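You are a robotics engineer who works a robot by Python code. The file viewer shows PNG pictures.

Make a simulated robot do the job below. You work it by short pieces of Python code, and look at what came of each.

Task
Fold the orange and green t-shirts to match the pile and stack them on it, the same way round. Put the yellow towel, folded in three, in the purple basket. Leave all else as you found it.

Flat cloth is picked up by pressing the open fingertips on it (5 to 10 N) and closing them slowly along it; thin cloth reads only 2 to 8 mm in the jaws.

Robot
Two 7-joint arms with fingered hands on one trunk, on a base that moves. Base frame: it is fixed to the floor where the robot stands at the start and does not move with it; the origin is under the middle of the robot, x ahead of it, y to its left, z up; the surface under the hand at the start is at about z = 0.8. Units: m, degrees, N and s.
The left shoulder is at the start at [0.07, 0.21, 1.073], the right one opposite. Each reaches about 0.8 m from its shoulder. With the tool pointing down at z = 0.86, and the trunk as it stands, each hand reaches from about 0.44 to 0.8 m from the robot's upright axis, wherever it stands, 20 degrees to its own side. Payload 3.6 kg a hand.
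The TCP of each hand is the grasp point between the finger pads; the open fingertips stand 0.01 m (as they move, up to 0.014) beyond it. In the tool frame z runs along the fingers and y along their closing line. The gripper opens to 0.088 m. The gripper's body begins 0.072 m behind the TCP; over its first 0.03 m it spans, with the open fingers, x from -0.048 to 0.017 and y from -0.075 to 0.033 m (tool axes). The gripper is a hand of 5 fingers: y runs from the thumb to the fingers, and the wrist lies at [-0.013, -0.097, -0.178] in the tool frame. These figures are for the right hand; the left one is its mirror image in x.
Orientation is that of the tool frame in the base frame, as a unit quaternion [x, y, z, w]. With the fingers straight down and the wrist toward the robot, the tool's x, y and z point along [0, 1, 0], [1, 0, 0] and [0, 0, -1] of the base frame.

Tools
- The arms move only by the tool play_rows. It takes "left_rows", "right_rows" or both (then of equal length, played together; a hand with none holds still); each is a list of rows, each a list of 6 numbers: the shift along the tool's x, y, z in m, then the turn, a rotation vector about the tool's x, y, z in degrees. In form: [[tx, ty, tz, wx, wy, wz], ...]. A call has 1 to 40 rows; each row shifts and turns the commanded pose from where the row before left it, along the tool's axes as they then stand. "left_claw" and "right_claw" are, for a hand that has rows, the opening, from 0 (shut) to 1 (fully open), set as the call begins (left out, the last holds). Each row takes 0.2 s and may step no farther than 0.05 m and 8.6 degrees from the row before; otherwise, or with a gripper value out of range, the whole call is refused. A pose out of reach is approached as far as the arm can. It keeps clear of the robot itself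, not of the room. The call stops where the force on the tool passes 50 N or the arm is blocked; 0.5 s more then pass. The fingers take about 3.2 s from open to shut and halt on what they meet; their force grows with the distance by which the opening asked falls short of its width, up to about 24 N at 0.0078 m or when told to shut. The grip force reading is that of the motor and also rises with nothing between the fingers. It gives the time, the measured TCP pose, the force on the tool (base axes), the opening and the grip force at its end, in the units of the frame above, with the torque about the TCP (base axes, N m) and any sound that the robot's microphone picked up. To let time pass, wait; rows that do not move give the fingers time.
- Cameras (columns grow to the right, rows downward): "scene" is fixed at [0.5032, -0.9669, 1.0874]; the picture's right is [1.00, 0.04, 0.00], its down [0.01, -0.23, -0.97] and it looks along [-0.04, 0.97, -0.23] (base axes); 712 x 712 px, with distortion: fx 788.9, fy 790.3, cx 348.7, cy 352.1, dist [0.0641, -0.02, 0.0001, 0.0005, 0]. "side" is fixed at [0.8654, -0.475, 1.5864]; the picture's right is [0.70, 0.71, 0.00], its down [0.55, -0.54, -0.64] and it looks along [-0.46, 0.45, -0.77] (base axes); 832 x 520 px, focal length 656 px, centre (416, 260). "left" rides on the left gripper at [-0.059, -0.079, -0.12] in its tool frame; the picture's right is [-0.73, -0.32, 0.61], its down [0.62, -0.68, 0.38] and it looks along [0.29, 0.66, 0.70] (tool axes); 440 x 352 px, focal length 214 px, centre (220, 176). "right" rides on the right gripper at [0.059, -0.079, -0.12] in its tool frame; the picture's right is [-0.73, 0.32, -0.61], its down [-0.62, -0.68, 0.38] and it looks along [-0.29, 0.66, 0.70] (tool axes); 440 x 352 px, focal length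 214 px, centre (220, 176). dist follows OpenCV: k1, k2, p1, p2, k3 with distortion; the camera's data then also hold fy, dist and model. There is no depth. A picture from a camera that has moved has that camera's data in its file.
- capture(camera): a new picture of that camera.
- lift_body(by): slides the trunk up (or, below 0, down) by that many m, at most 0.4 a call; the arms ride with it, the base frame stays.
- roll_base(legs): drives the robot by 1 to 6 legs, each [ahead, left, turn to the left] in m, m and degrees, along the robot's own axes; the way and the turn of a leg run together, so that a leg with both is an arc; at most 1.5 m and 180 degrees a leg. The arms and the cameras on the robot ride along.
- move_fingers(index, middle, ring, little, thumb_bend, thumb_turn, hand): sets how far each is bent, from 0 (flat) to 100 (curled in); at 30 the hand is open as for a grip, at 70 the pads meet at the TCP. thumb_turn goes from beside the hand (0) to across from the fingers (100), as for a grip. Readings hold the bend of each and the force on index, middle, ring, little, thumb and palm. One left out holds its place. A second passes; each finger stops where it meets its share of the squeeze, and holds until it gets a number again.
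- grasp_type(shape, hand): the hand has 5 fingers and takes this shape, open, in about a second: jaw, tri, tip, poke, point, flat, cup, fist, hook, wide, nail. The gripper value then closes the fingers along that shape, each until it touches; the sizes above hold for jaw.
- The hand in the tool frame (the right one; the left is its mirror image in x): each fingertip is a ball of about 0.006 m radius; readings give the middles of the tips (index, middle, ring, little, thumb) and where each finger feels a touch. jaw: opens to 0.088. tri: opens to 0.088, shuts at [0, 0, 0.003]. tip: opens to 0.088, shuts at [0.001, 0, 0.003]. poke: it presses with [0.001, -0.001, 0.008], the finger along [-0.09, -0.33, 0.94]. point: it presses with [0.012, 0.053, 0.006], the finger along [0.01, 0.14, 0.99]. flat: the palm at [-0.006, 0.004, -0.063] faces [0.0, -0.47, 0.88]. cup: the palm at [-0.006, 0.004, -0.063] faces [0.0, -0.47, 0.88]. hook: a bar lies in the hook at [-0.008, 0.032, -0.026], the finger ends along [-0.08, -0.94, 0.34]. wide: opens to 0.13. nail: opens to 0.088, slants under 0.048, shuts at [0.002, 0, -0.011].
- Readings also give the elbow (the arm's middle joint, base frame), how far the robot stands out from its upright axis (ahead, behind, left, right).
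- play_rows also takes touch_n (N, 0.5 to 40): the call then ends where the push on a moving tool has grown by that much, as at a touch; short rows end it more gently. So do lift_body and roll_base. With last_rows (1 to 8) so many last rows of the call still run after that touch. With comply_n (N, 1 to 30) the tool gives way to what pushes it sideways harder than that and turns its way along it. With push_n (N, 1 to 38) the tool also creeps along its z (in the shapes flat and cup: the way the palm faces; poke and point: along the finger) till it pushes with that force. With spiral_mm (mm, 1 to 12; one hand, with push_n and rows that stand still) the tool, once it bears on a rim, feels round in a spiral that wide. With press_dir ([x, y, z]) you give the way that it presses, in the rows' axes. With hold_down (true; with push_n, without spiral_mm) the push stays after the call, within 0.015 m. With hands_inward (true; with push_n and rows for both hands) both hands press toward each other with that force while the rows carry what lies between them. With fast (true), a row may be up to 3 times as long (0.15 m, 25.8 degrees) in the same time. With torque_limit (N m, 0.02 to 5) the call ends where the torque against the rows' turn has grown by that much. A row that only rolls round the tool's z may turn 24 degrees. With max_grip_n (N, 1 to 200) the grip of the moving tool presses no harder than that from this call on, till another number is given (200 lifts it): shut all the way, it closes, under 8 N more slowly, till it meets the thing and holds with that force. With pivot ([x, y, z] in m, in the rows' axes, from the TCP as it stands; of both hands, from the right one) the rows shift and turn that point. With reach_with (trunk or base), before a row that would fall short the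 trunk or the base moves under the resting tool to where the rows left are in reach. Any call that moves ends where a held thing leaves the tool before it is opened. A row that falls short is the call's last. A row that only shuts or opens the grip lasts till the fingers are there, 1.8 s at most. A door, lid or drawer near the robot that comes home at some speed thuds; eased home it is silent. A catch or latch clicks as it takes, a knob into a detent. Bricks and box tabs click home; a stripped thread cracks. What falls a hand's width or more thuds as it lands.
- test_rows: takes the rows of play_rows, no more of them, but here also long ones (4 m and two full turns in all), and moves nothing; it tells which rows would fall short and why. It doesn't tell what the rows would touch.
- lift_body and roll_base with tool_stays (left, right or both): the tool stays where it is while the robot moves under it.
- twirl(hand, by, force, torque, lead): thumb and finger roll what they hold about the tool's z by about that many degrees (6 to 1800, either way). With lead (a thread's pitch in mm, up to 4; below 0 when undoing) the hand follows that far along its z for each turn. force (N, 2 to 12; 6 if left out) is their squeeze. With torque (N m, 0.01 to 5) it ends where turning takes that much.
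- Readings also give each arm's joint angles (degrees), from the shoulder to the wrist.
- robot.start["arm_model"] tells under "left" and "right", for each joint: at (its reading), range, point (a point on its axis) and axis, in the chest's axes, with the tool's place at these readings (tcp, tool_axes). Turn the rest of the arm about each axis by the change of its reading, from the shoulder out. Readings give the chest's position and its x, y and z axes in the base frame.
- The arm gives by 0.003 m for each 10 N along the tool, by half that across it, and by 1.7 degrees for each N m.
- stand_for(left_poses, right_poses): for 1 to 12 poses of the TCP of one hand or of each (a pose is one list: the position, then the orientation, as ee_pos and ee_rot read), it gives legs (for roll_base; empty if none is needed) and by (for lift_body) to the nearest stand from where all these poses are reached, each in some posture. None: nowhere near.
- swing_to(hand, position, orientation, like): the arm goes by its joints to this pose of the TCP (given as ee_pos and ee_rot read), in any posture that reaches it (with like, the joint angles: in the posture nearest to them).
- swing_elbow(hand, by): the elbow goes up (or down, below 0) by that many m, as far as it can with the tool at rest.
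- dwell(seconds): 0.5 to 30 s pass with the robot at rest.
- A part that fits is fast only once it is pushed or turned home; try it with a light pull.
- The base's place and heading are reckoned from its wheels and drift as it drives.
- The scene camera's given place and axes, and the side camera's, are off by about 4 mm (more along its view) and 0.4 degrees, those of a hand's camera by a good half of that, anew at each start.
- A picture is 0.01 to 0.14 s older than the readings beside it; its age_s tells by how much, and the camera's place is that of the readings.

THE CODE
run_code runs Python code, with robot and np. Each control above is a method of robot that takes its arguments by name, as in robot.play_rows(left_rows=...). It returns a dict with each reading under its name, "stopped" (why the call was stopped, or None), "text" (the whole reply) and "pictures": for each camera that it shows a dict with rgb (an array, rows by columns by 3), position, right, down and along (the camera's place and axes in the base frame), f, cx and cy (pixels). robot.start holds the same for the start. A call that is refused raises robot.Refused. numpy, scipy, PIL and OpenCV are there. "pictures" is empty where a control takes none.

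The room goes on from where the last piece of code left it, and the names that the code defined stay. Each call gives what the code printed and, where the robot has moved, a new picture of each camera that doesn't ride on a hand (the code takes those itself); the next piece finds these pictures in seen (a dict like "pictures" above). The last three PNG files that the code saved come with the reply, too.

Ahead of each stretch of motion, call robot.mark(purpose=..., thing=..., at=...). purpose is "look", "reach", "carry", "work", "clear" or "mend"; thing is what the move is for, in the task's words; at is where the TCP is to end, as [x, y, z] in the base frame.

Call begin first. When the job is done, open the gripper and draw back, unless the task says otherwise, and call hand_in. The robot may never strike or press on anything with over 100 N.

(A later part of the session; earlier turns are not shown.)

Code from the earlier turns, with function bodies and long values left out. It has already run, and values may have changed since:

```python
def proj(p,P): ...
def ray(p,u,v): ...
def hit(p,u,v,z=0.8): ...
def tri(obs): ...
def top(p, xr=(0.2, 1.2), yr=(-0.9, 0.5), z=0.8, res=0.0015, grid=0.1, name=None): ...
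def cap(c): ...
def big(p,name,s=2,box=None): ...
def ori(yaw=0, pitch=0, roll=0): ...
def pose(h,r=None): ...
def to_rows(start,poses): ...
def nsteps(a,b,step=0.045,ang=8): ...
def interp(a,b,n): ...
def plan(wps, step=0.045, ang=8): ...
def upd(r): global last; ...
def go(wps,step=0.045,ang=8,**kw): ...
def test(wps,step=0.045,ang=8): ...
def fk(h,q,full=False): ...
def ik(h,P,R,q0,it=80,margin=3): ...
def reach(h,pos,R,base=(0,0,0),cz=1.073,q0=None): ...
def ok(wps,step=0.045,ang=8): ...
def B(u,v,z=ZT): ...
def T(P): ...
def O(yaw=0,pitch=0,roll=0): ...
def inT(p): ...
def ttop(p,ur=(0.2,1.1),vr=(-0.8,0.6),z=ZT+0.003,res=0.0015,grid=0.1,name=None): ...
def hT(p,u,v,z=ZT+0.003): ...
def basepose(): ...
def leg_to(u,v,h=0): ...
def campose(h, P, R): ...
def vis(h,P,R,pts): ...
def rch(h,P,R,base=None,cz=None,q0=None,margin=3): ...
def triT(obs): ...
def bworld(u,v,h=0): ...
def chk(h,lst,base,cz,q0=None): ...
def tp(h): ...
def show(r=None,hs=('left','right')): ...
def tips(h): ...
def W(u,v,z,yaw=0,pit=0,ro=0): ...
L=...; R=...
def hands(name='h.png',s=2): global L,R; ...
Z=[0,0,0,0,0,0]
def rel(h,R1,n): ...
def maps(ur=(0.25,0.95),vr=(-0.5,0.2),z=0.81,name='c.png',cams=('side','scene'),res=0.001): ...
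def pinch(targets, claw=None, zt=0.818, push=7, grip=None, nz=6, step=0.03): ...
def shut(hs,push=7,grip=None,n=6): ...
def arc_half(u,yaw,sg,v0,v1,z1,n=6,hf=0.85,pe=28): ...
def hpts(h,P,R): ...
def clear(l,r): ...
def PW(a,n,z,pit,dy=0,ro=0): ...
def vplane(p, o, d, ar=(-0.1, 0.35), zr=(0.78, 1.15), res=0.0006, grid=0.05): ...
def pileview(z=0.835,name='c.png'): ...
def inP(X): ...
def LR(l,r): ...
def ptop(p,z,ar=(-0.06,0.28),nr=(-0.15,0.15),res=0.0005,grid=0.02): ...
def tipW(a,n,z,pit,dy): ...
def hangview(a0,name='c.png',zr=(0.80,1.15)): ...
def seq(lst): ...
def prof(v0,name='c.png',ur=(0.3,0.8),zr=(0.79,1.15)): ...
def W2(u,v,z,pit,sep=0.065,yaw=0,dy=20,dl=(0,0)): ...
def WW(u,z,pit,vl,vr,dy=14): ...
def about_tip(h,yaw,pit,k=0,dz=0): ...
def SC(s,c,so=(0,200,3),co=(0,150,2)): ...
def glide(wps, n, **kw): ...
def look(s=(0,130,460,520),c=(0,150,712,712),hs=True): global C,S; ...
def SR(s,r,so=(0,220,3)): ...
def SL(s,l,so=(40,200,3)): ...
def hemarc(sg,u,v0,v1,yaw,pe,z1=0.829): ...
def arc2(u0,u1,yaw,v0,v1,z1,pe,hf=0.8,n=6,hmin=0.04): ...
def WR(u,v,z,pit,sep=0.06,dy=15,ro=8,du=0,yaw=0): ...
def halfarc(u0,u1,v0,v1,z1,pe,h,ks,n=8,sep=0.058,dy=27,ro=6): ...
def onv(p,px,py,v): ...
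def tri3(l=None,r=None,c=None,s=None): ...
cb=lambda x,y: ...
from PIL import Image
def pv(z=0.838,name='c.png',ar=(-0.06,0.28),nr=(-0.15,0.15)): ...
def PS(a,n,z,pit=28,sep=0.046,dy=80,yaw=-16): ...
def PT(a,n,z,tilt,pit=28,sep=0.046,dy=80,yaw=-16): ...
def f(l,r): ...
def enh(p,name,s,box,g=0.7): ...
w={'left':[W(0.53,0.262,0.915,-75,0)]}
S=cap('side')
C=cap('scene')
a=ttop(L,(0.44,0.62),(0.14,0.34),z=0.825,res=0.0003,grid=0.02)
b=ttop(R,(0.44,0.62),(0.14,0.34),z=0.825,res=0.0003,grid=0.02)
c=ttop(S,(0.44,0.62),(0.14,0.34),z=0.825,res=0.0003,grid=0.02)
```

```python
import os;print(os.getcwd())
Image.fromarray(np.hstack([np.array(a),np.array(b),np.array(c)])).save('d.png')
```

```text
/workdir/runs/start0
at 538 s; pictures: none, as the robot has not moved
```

View /workdir/runs/start0/c.png

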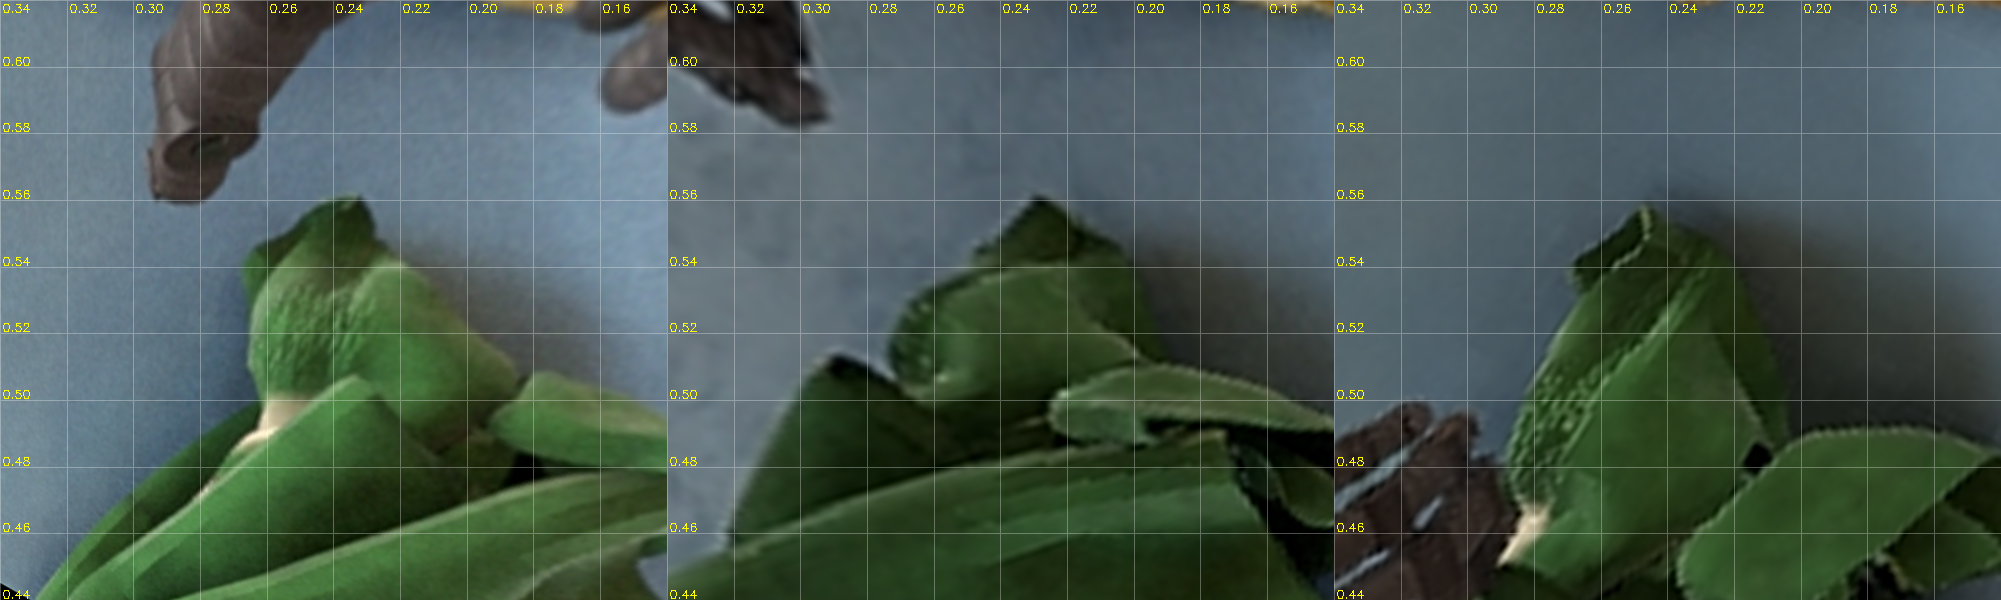

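```python
w={'left':[W(0.535,0.24,0.86,-78,0),W(0.535,0.238,0.817,-78,2)]}
if ok(w,0.025):
    go(w,0.025)
    upd(robot.play_rows(left_rows=[Z]*4,push_n=5));show(hs=('left',))
    shut(['left'],push=5,grip=14,n=12)
    hands()
```

```text
t 539.3 stopped None base [ 0.044  0.233 -1.65 ] cz 1.3997
  left [0.5355 0.237  0.817 ] F [-0.2  0.6 -0.2] open 0.0658 g 0.2 ff [0.0, 0.0, 0.0, 0.0, 0.0, 0.0] q [43, 11, -83, 40, 108, -32, -78]
t 540.5 stopped None base [ 0.044  0.233 -1.65 ] cz 1.3997
  left [0.5357 0.237  0.8108] F [-0.9 -0.6  0. ] open 0.0658 g 0.0 ff [0.0, 0.0, 0.1, 0.0, 0.0, 0.0] q [42, 9, -82, 37, 110, -32, -82]
t 546.2 stopped None base [ 0.044  0.233 -1.65 ] cz 1.3997
  left [0.5359 0.2364 0.8111] F [-0.9 -0.2  5. ] open 0.0 g 14.7 ff [0.0, 0.1, 0.0, 0.1, 3.3, 0.0] q [42, 9, -81, 36, 109, -33, -82]
at 546 s; pictures: scene, side, h.png
```

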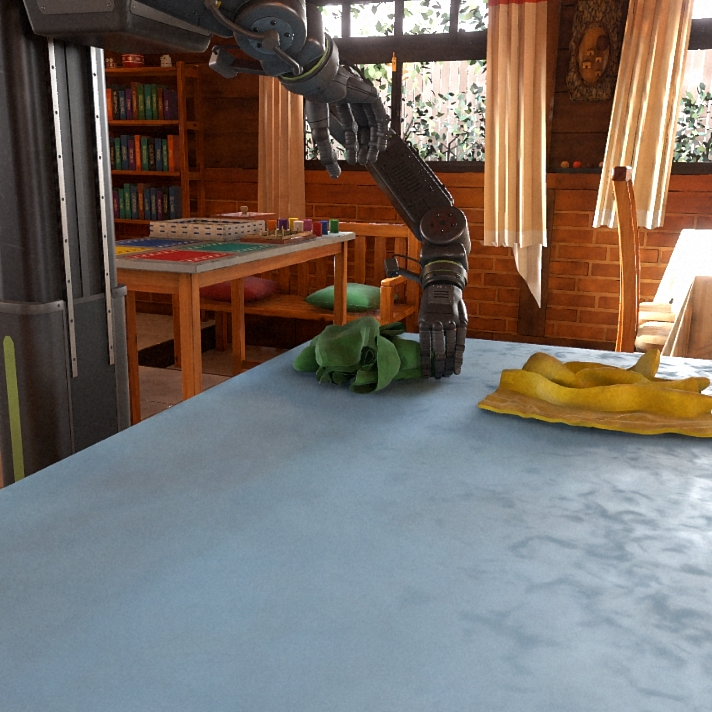

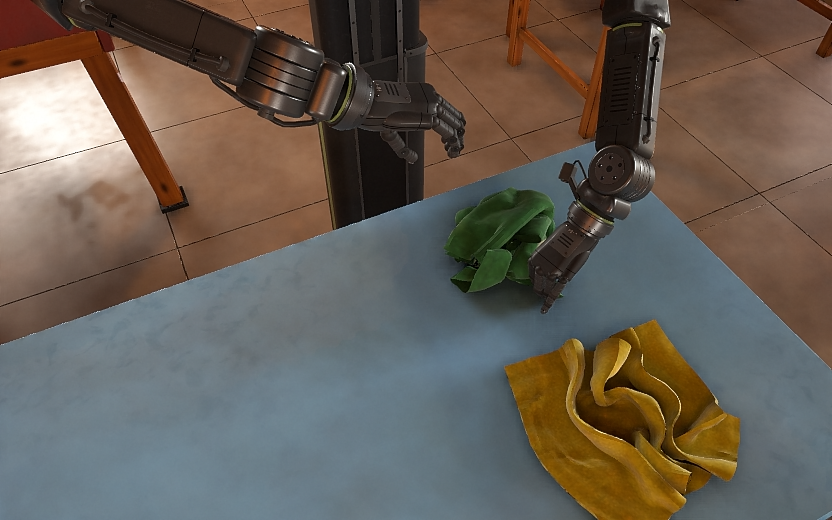

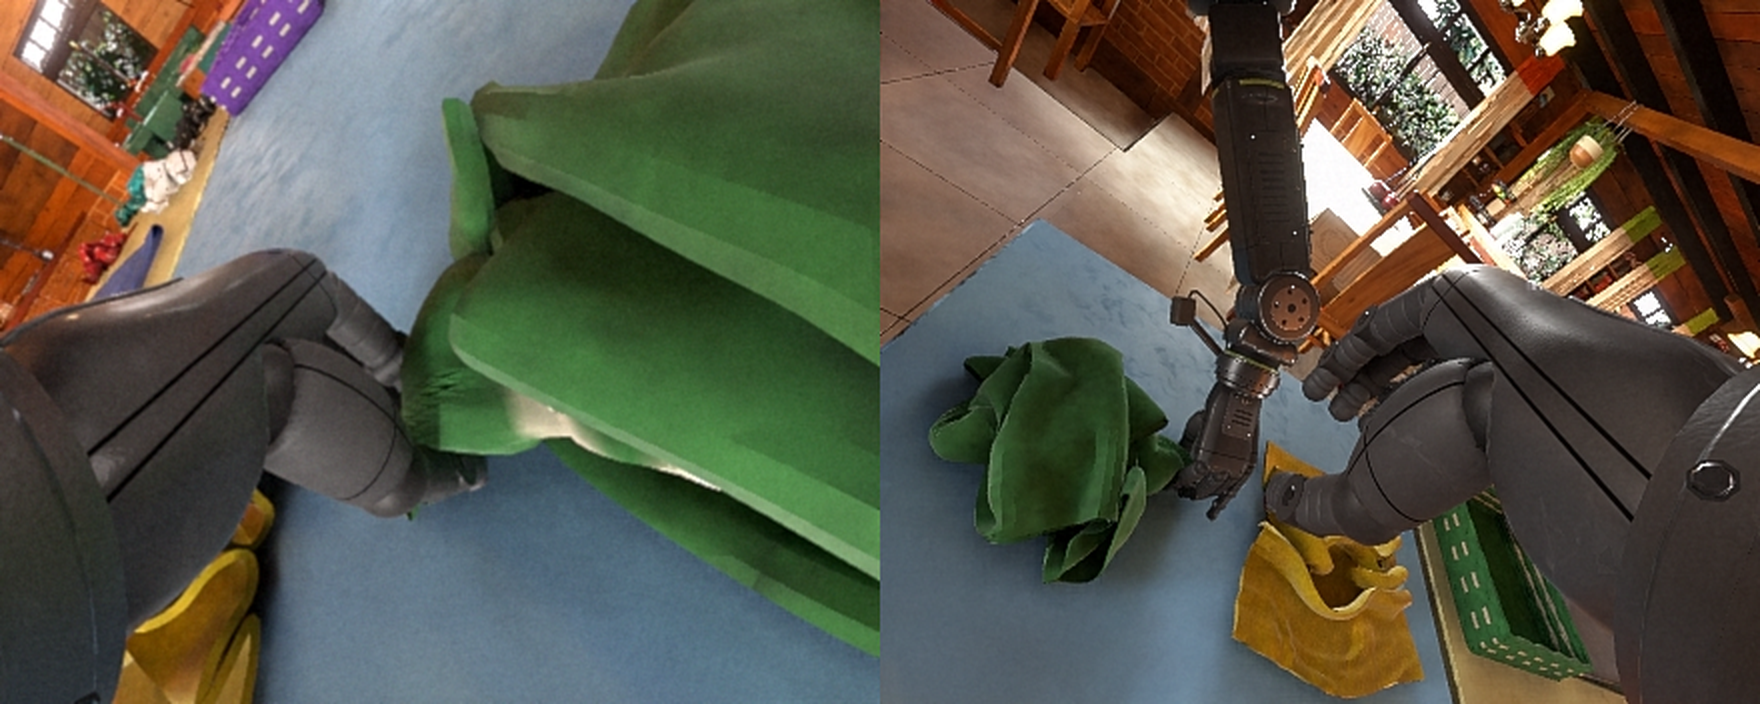

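```python
pr=pose('right')
w={'left':[W(0.53,0.236,0.93,-75,5),W(0.52,0.23,1.12,-65,25),W(0.52,0.21,1.34,-55,55)],
   'right':[pr,W(0.46,0.03,1.09,74,28),W(0.45,-0.03,1.10,68,38)]}
if ok(w,0.035):
    robot.mark(purpose='work',thing='green t-shirt',at=list(B(0.52,0.21,1.34)))
    go(w,0.035)
    hands()
```

```text
t 550.1 stopped None base [ 0.044  0.233 -1.65 ] cz 1.3993
  left [0.5206 0.2117 1.3386] F [ 1.2 -3.5 -1.4] open 0.0 g 14.0 ff [0.0, 0.0, 0.0, 0.0, 0.0, 0.1] q [44, 44, -46, 131, 32, -29, 34]
  right [ 0.4505 -0.03    1.1   ] F [ 2.1 -2.1 -1.3] open 0.0317 g 0.1 ff [0.0, 0.0, 0.1, 0.0, 0.1, 0.0] q [15, 78, -46, 102, 165, -44, -113]
at 551 s; pictures: scene, side, h.png
```

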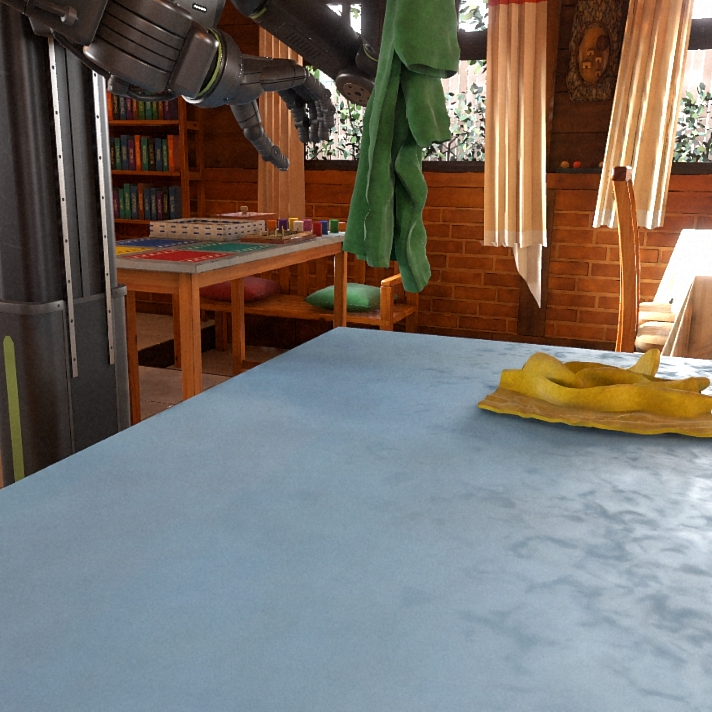

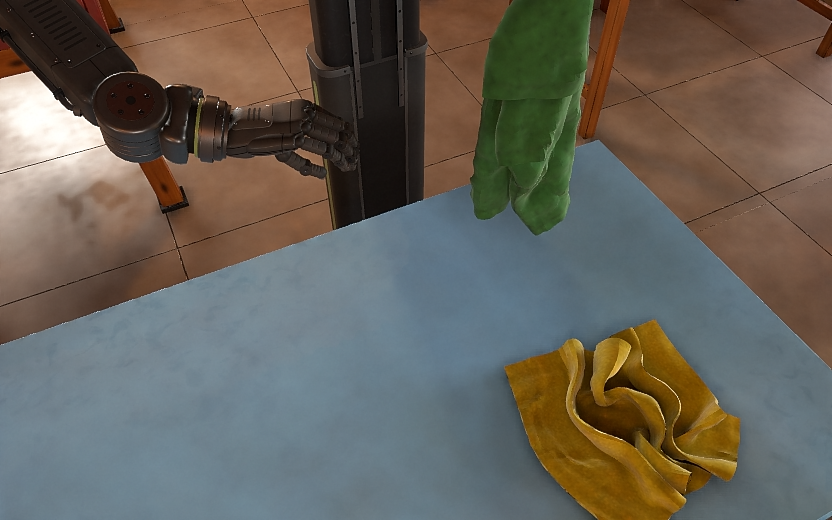

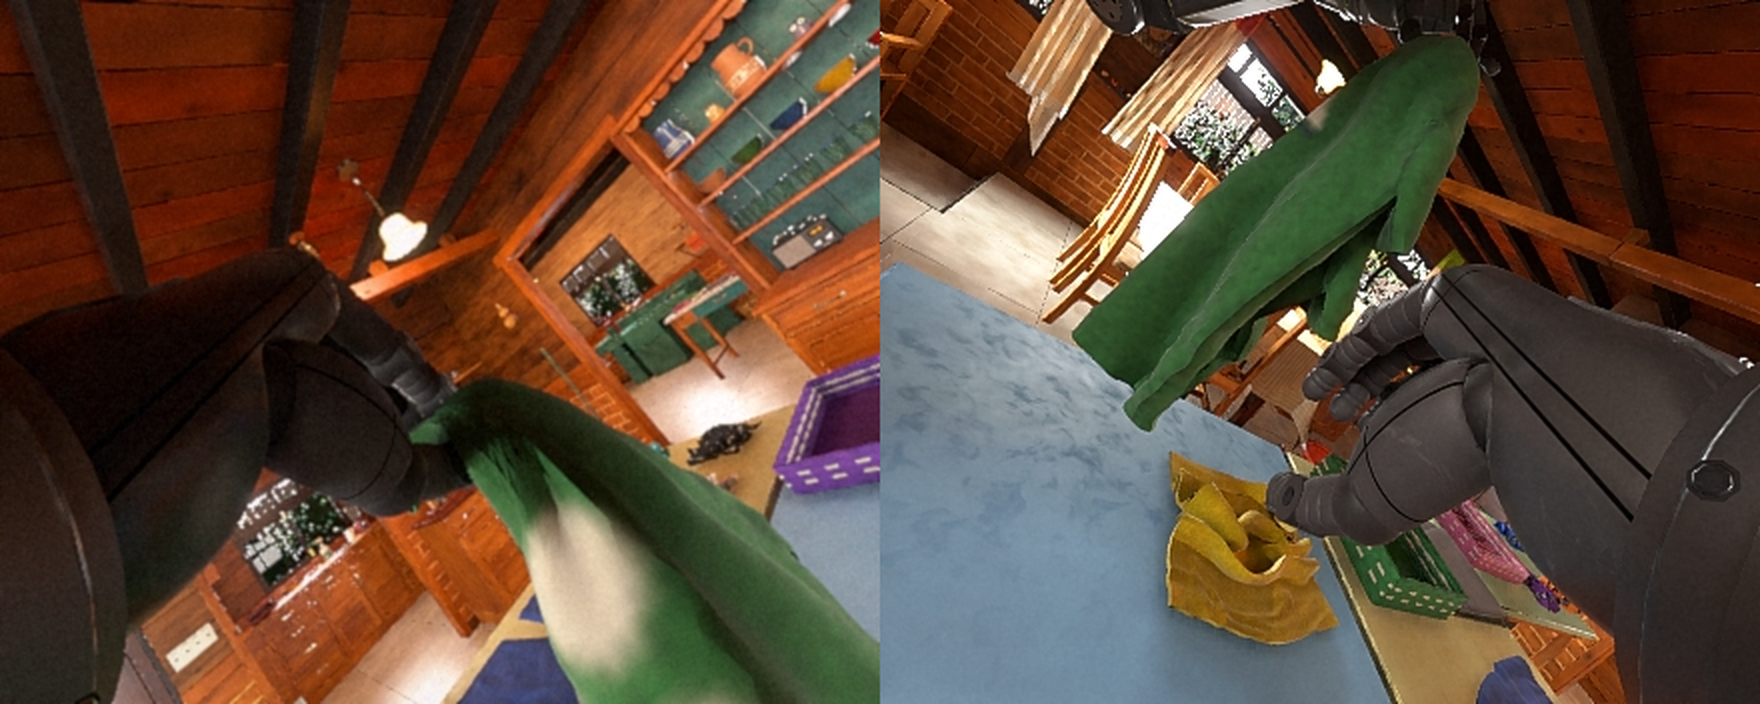

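```python
base=(0.07,-0.22,0)
path=[(0.78,-0.19,1.27,-40,60),(0.78,-0.19,1.21,-40,55),(0.66,-0.19,1.08,-40,45),(0.52,-0.19,0.95,-40,30),(0.40,-0.19,0.87,-40,15),(0.34,-0.19,0.83,-40,5)]
print(chk('left',path,base,1.40))
robot.mark(purpose='carry',thing='green t-shirt',at=list(B(0.34,-0.19,0.83)))
upd(robot.roll_base(legs=[leg_to(*base)]));show()
hands()
```

```text
('######', array([-13.,  25., -50., 100., -10., -32.,  23.]))
t 554.3 stopped None base [ 0.075 -0.211  0.05 ] cz 1.3993
  left [ 0.5495 -0.2123  1.3385] F [ 0.9 -3.1 -1.8] open 0.0 g 14.4 ff [0.1, 0.1, 0.0, 0.0, 0.0, 0.1] q [44, 44, -46, 132, 32, -29, 34]
  right [ 0.4865 -0.4563  1.1005] F [ 1.8 -2.1 -1. ] open 0.0317 g 0.0 ff [0.0, 0.0, 0.2, 0.0, 0.0, 0.0] q [15, 78, -46, 103, 165, -44, -113]
at 555 s; pictures: scene, side, h.png
```

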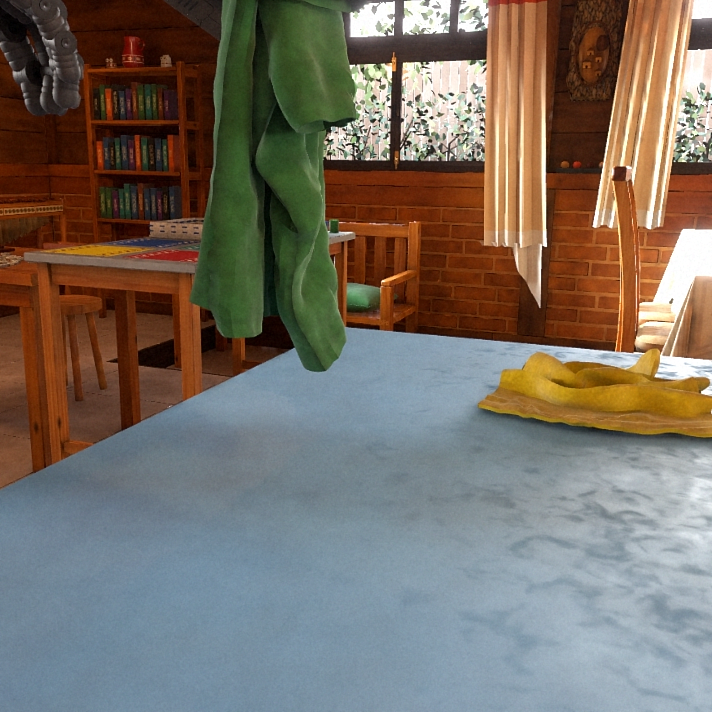

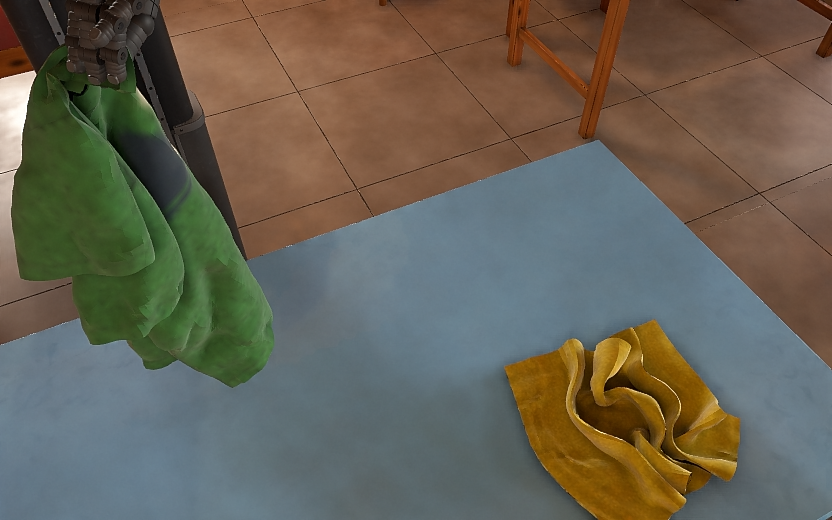

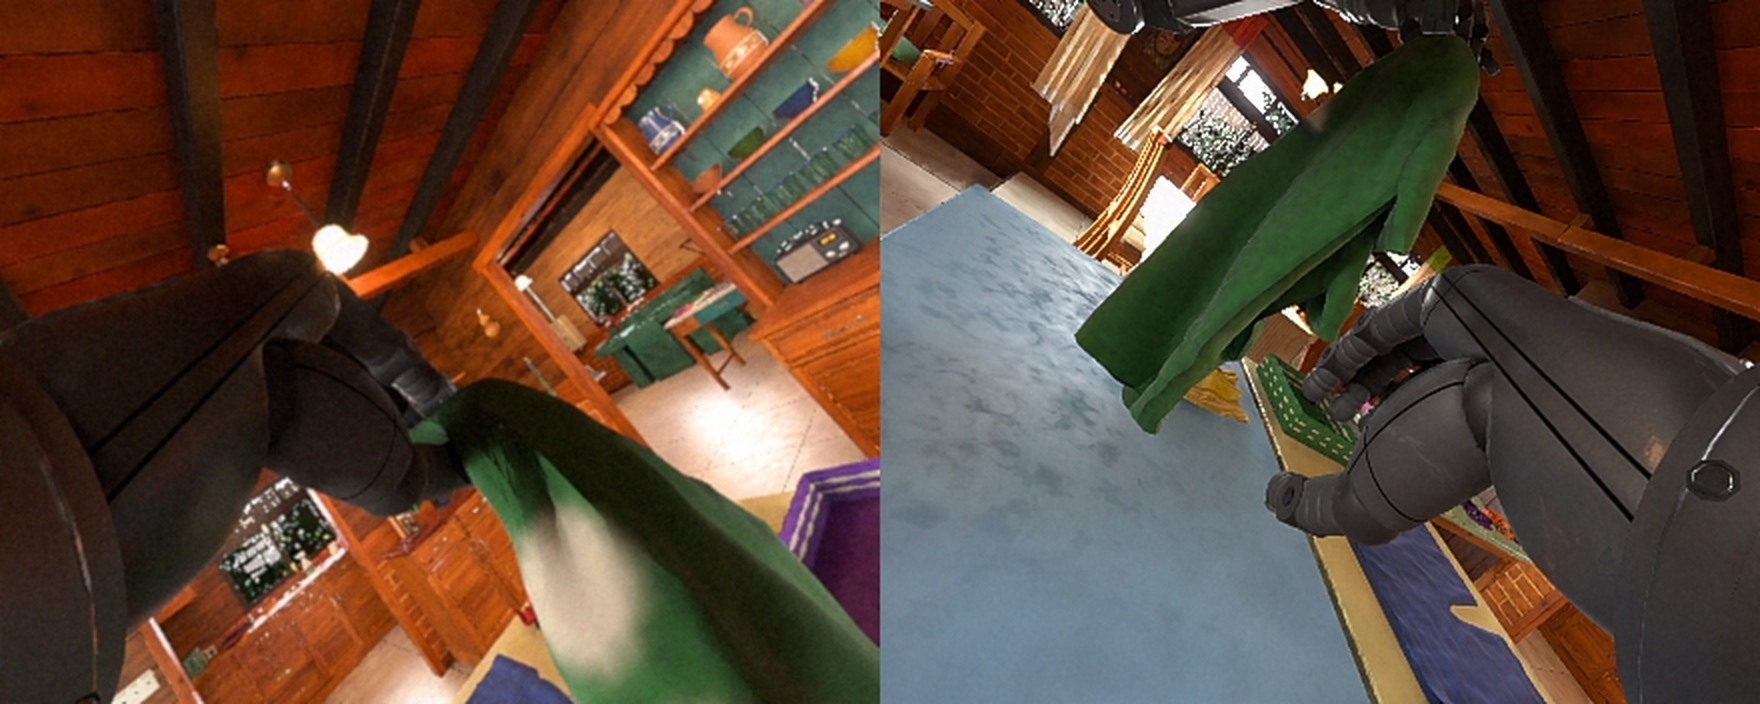

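```python
path=[(0.70,-0.19,1.32,-20,60),(0.79,-0.18,1.26,-3,62),(0.77,-0.18,1.21,-3,58),(0.62,-0.18,1.09,-3,48),(0.48,-0.18,0.96,-3,32),(0.385,-0.18,0.87,-5,15),(0.345,-0.18,0.83,-8,5)]
w={'left':[W(*p) for p in path]}
if ok(w,0.035):
    go(w,0.035)
    hands()
```

```text
t 564.5 stopped None base [ 0.075 -0.211  0.05 ] cz 1.3992
  left [ 0.3448 -0.1811  0.8301] F [-0.7 -0.4 -0.3] open 0.0 g 14.2 ff [0.0, 0.1, 0.0, 0.1, 0.1, 0.0] q [-14, 19, -55, 98, -41, -52, 68]
at 564 s; pictures: scene, side, h.png
```

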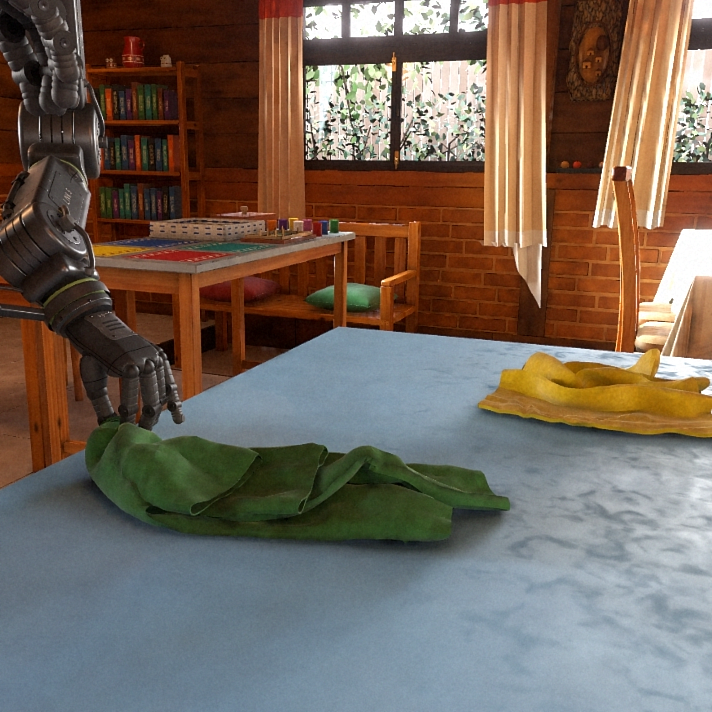

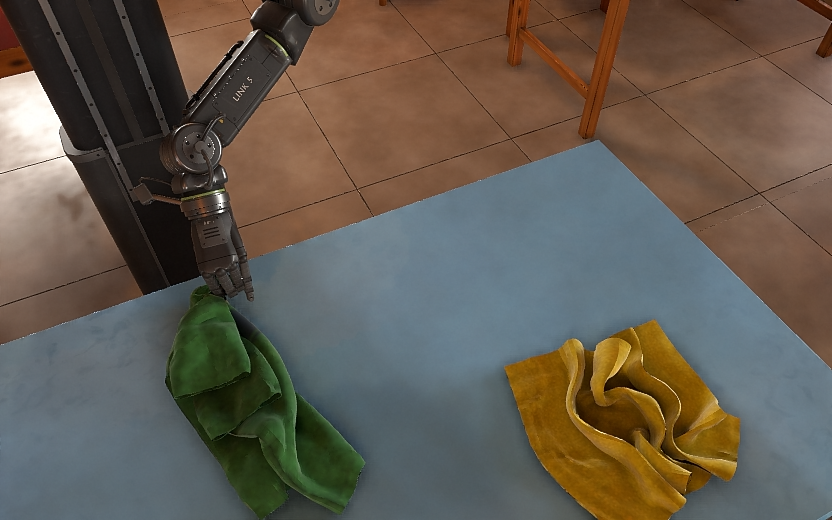

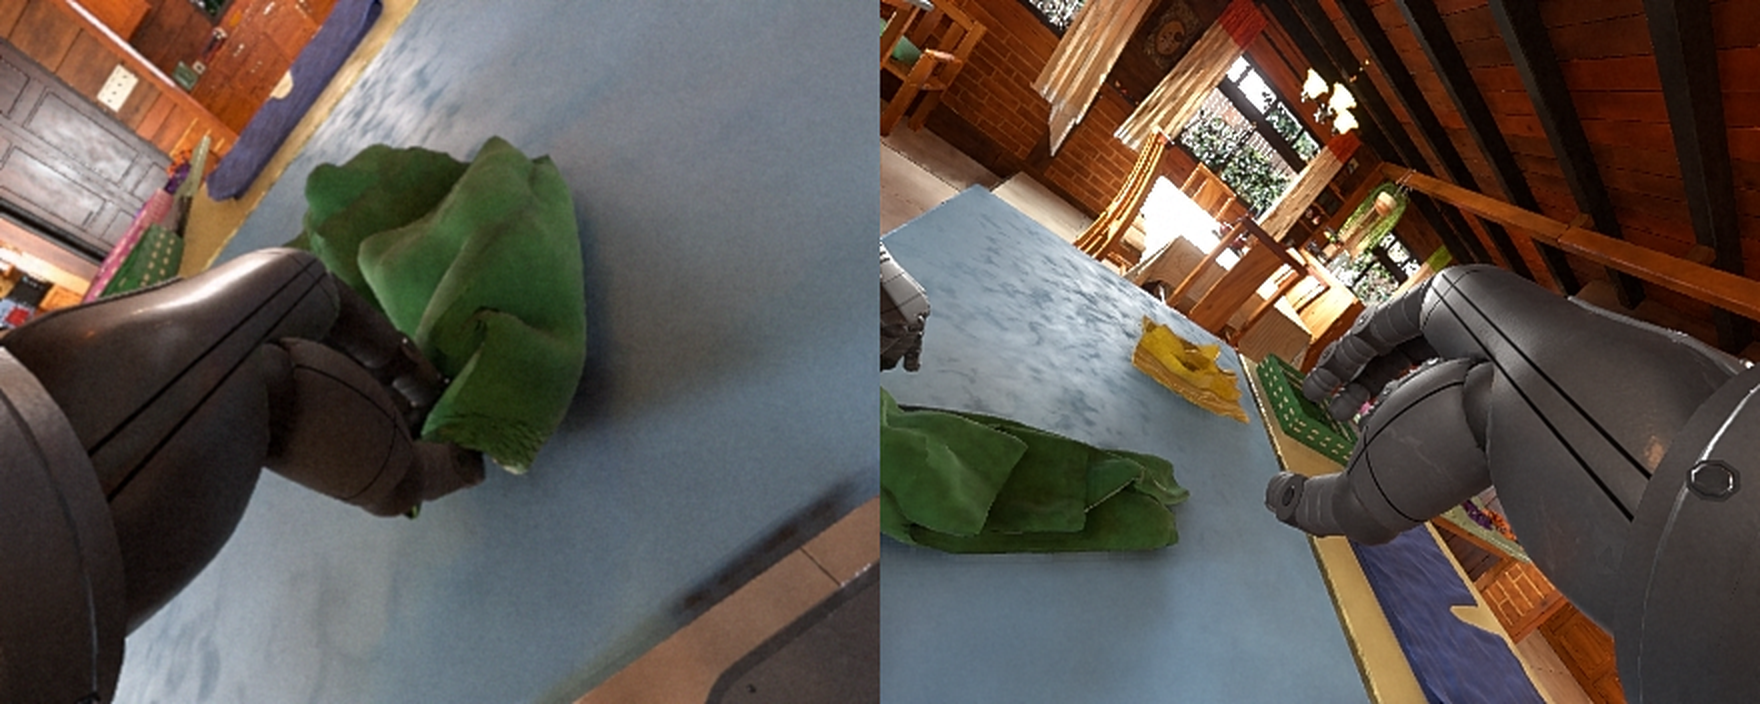

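```python
w={'left':[W(0.345,-0.181,0.828,-8,5),W(0.345,-0.179,0.835,-8,5),W(0.345,-0.16,0.88,-20,5),W(0.46,-0.11,0.97,-70,0)],
   'right':[W(0.485,-0.44,1.08,70,32),W(0.48,-0.42,1.06,72,26),W(0.475,-0.38,1.03,74,18),W(0.46,-0.32,0.97,75,0)]}
robot.mark(purpose='clear',thing='green t-shirt',at=list(B(0.46,-0.11,0.97)))
upd(robot.play_rows(left_rows=[Z]*4,left_claw=0.4));
if ok(w,0.035):
    go(w,0.035)
    hands();S=cap('side');C=cap('scene')
    def tv(ur,vr,z,res,pics,name='c.png',grid=0.02,g=0.75):
        im=np.hstack([np.array(ttop(p,ur,vr,z=z,res=res,grid=grid)) for p in pics]).astype(float)/255
        Image.fromarray((np.clip(im*1.15,0,1)**g*255).astype(np.uint8)).save(name)
    tv((0.28,0.8),(-0.33,-0.06),0.825,0.0005,[L,R,S])
```

```text
t 568.8 stopped None base [ 0.075 -0.211  0.05 ] cz 1.399
  left [ 0.4601 -0.1089  0.9698] F [-0.4 -0.9 -0.5] open 0.0359 g 0.0 ff [0.0, 0.0, 0.0, 0.0, 0.0, 0.0] q [42, 51, -81, 112, 58, -38, -11]
  right [ 0.4601 -0.3198  0.97  ] F [ 0.2 -0.5  0.1] open 0.0317 g 0.0 ff [0.0, 0.0, 0.0, 0.0, 0.0, 0.0] q [43, 52, -81, 110, 66, -38, -22]
at 569 s; pictures: scene, side, h.png, c.png
```

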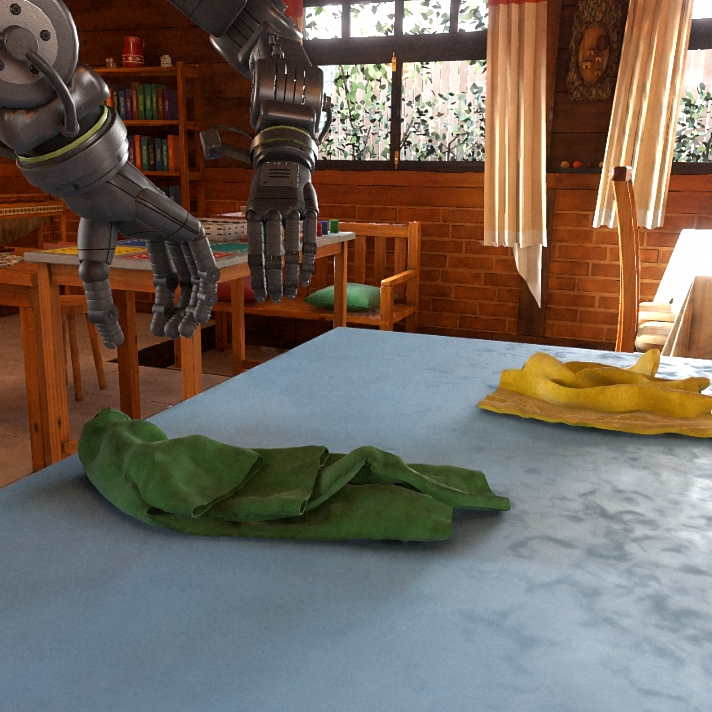

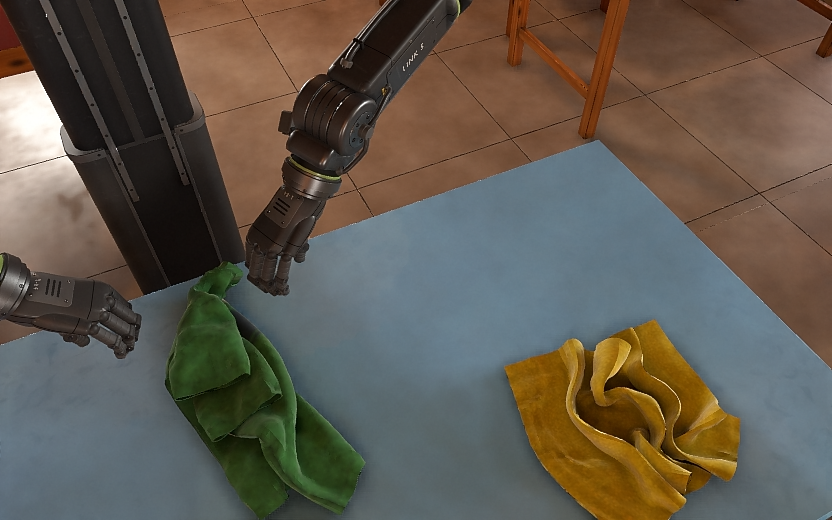

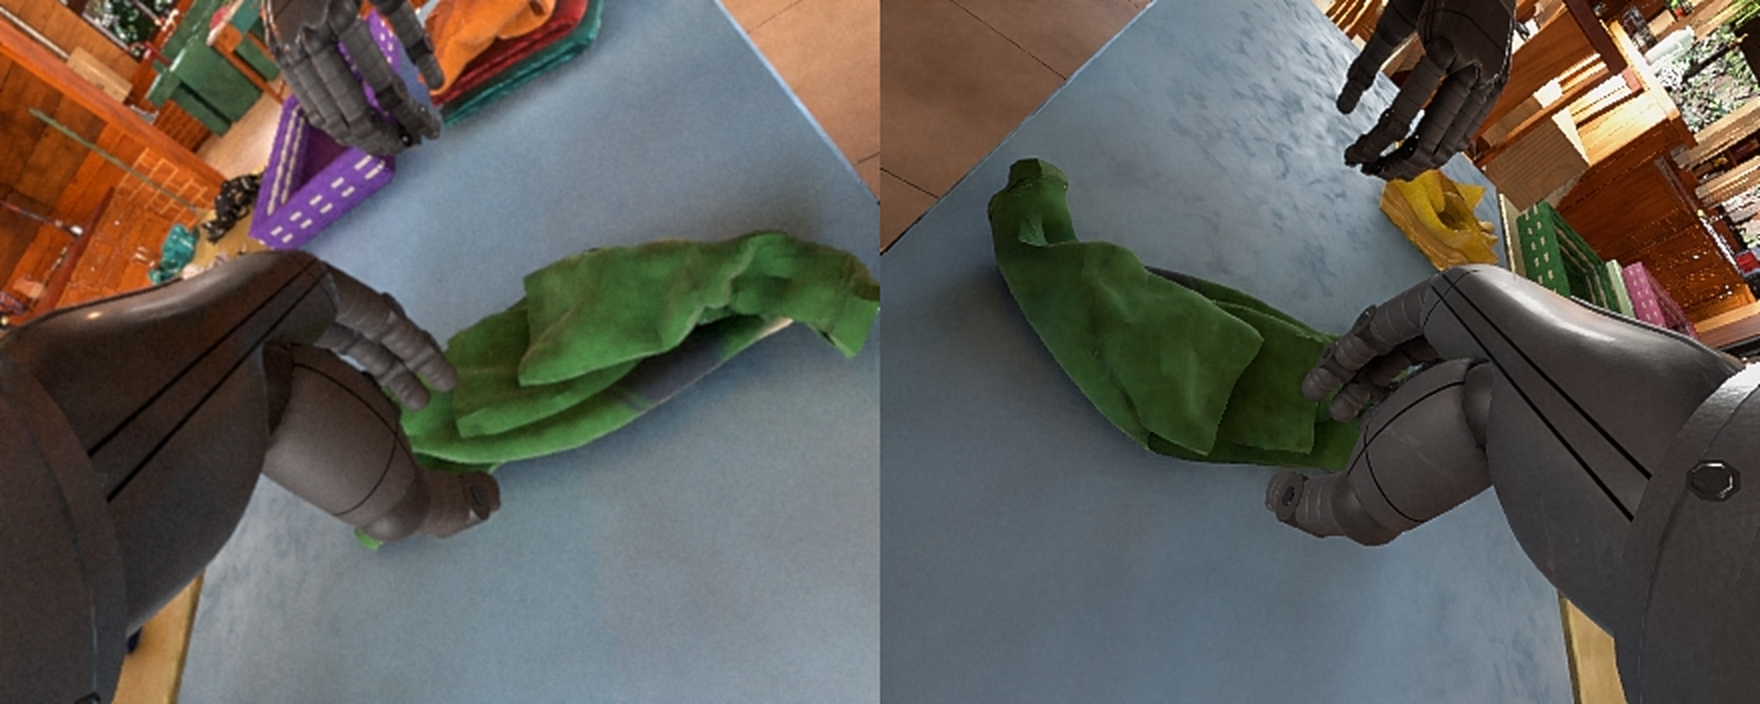

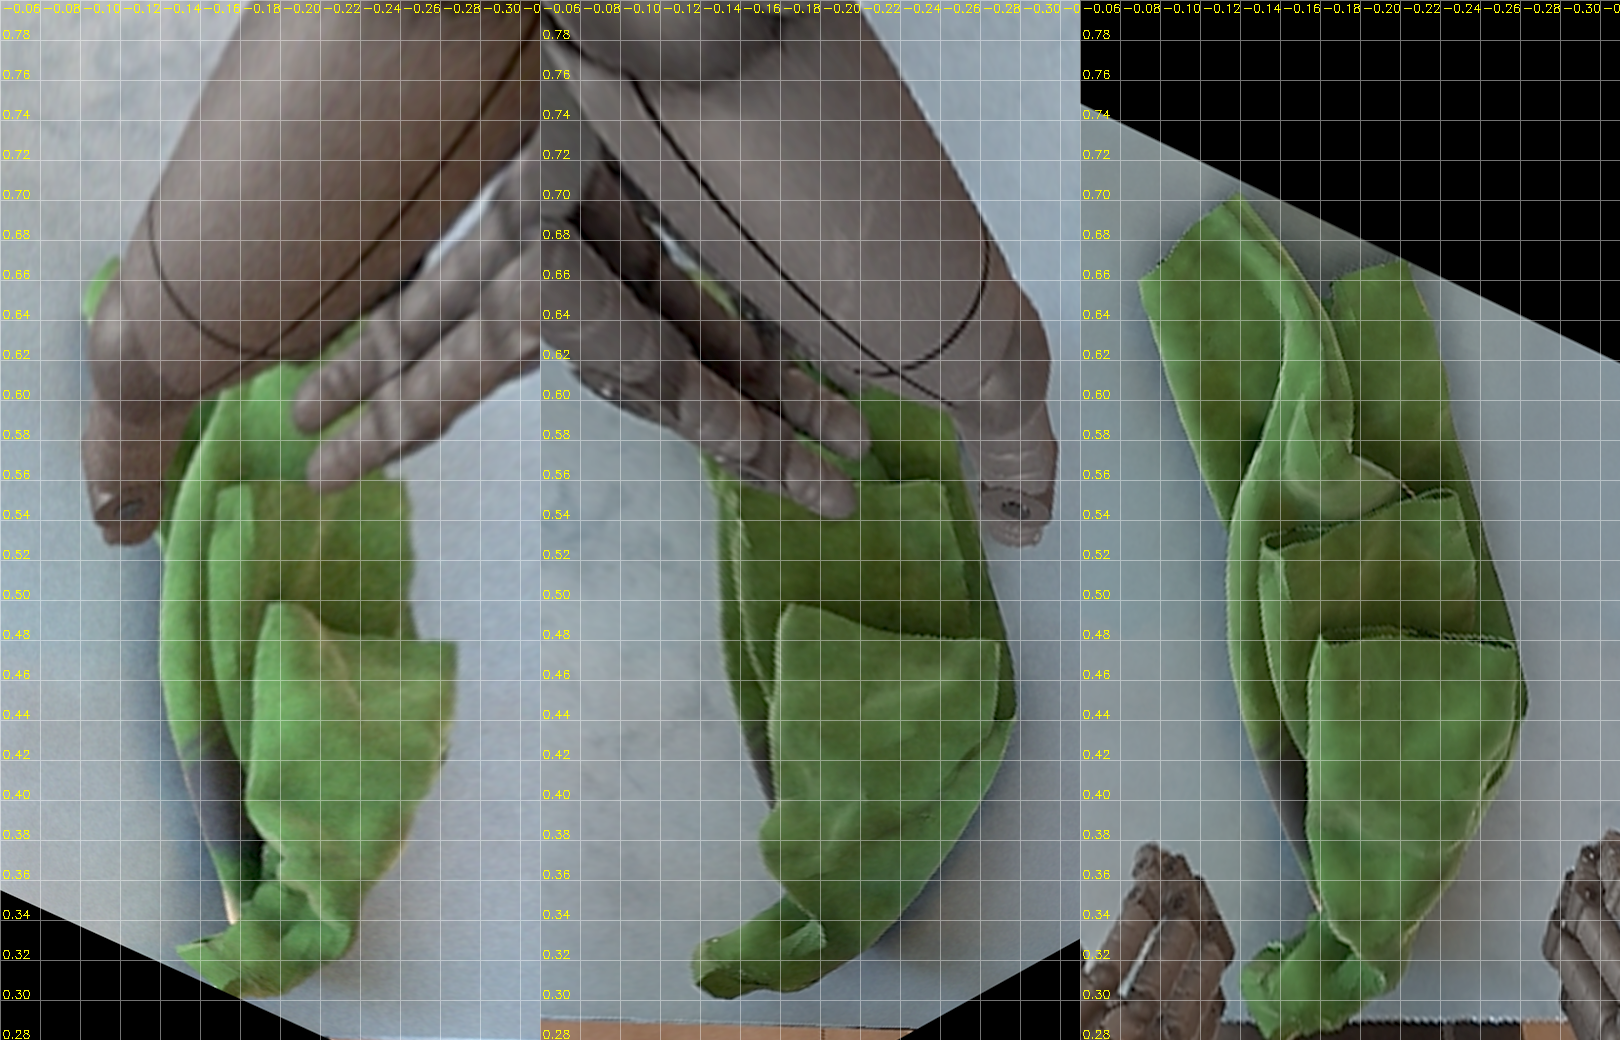

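```python
for n,l,r in [('up +v',(520,383),(1263,340)),('up -v',(526,277),(1212,452)),('low -v',(447,347),(1312,450)),('bump',(672,345),(1135,255))]:
    print(n,LR(l,r))
for n,c,s in [('up +v',(263,456),(250,373)),('up -v',(192,515),(174,397)),('low +v',(329,452),(280,393)),('low -v',(303,513),(213,439)),('hemL',(509,503),(338,514)),('hemR',(451,520),(266,519)),('ridge',(368,448),(268,425))]:
    print(n,tri3(c=c,s=s))
enh(S,'s.png',4,(150,250,380,520),0.7);enh(C,'c.png',3.5,(70,395,520,555),0.7);enh(L,'l.png',5,(170,100,440,290),0.8)
```

```text
up +v (array([ 0.4949, -0.1916,  0.8326]), array([0.0004, 0.0004]))
up -v (array([ 0.4792, -0.2867,  0.8251]), array([0.0027, 0.0027]))
low -v (array([ 0.5632, -0.2569,  0.8212]), array([0.0001, 0.0001]))
bump (array([ 0.3911, -0.1792,  0.8357]), array([0.0035, 0.0035]))
up +v (array([ 0.489 , -0.1789,  0.8411]), array([0.0021, 0.0021]))
up -v (array([ 0.4757, -0.2762,  0.8282]), array([0.0007, 0.0007]))
low +v (array([ 0.5376, -0.1526,  0.8434]), array([0.0004, 0.0004]))
low -v (array([ 0.5543, -0.2457,  0.8294]), array([0.0006, 0.0006]))
hemL (array([ 0.6959, -0.1403,  0.8147]), array([0.003, 0.003]))
hemR (array([ 0.6677, -0.2167,  0.8272]), array([0.0052, 0.0052]))
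ridge (array([ 0.5831, -0.1792,  0.8623]), array([0.0004, 0.0004]))
at 569 s; pictures: s.png, c.png, l.png
```

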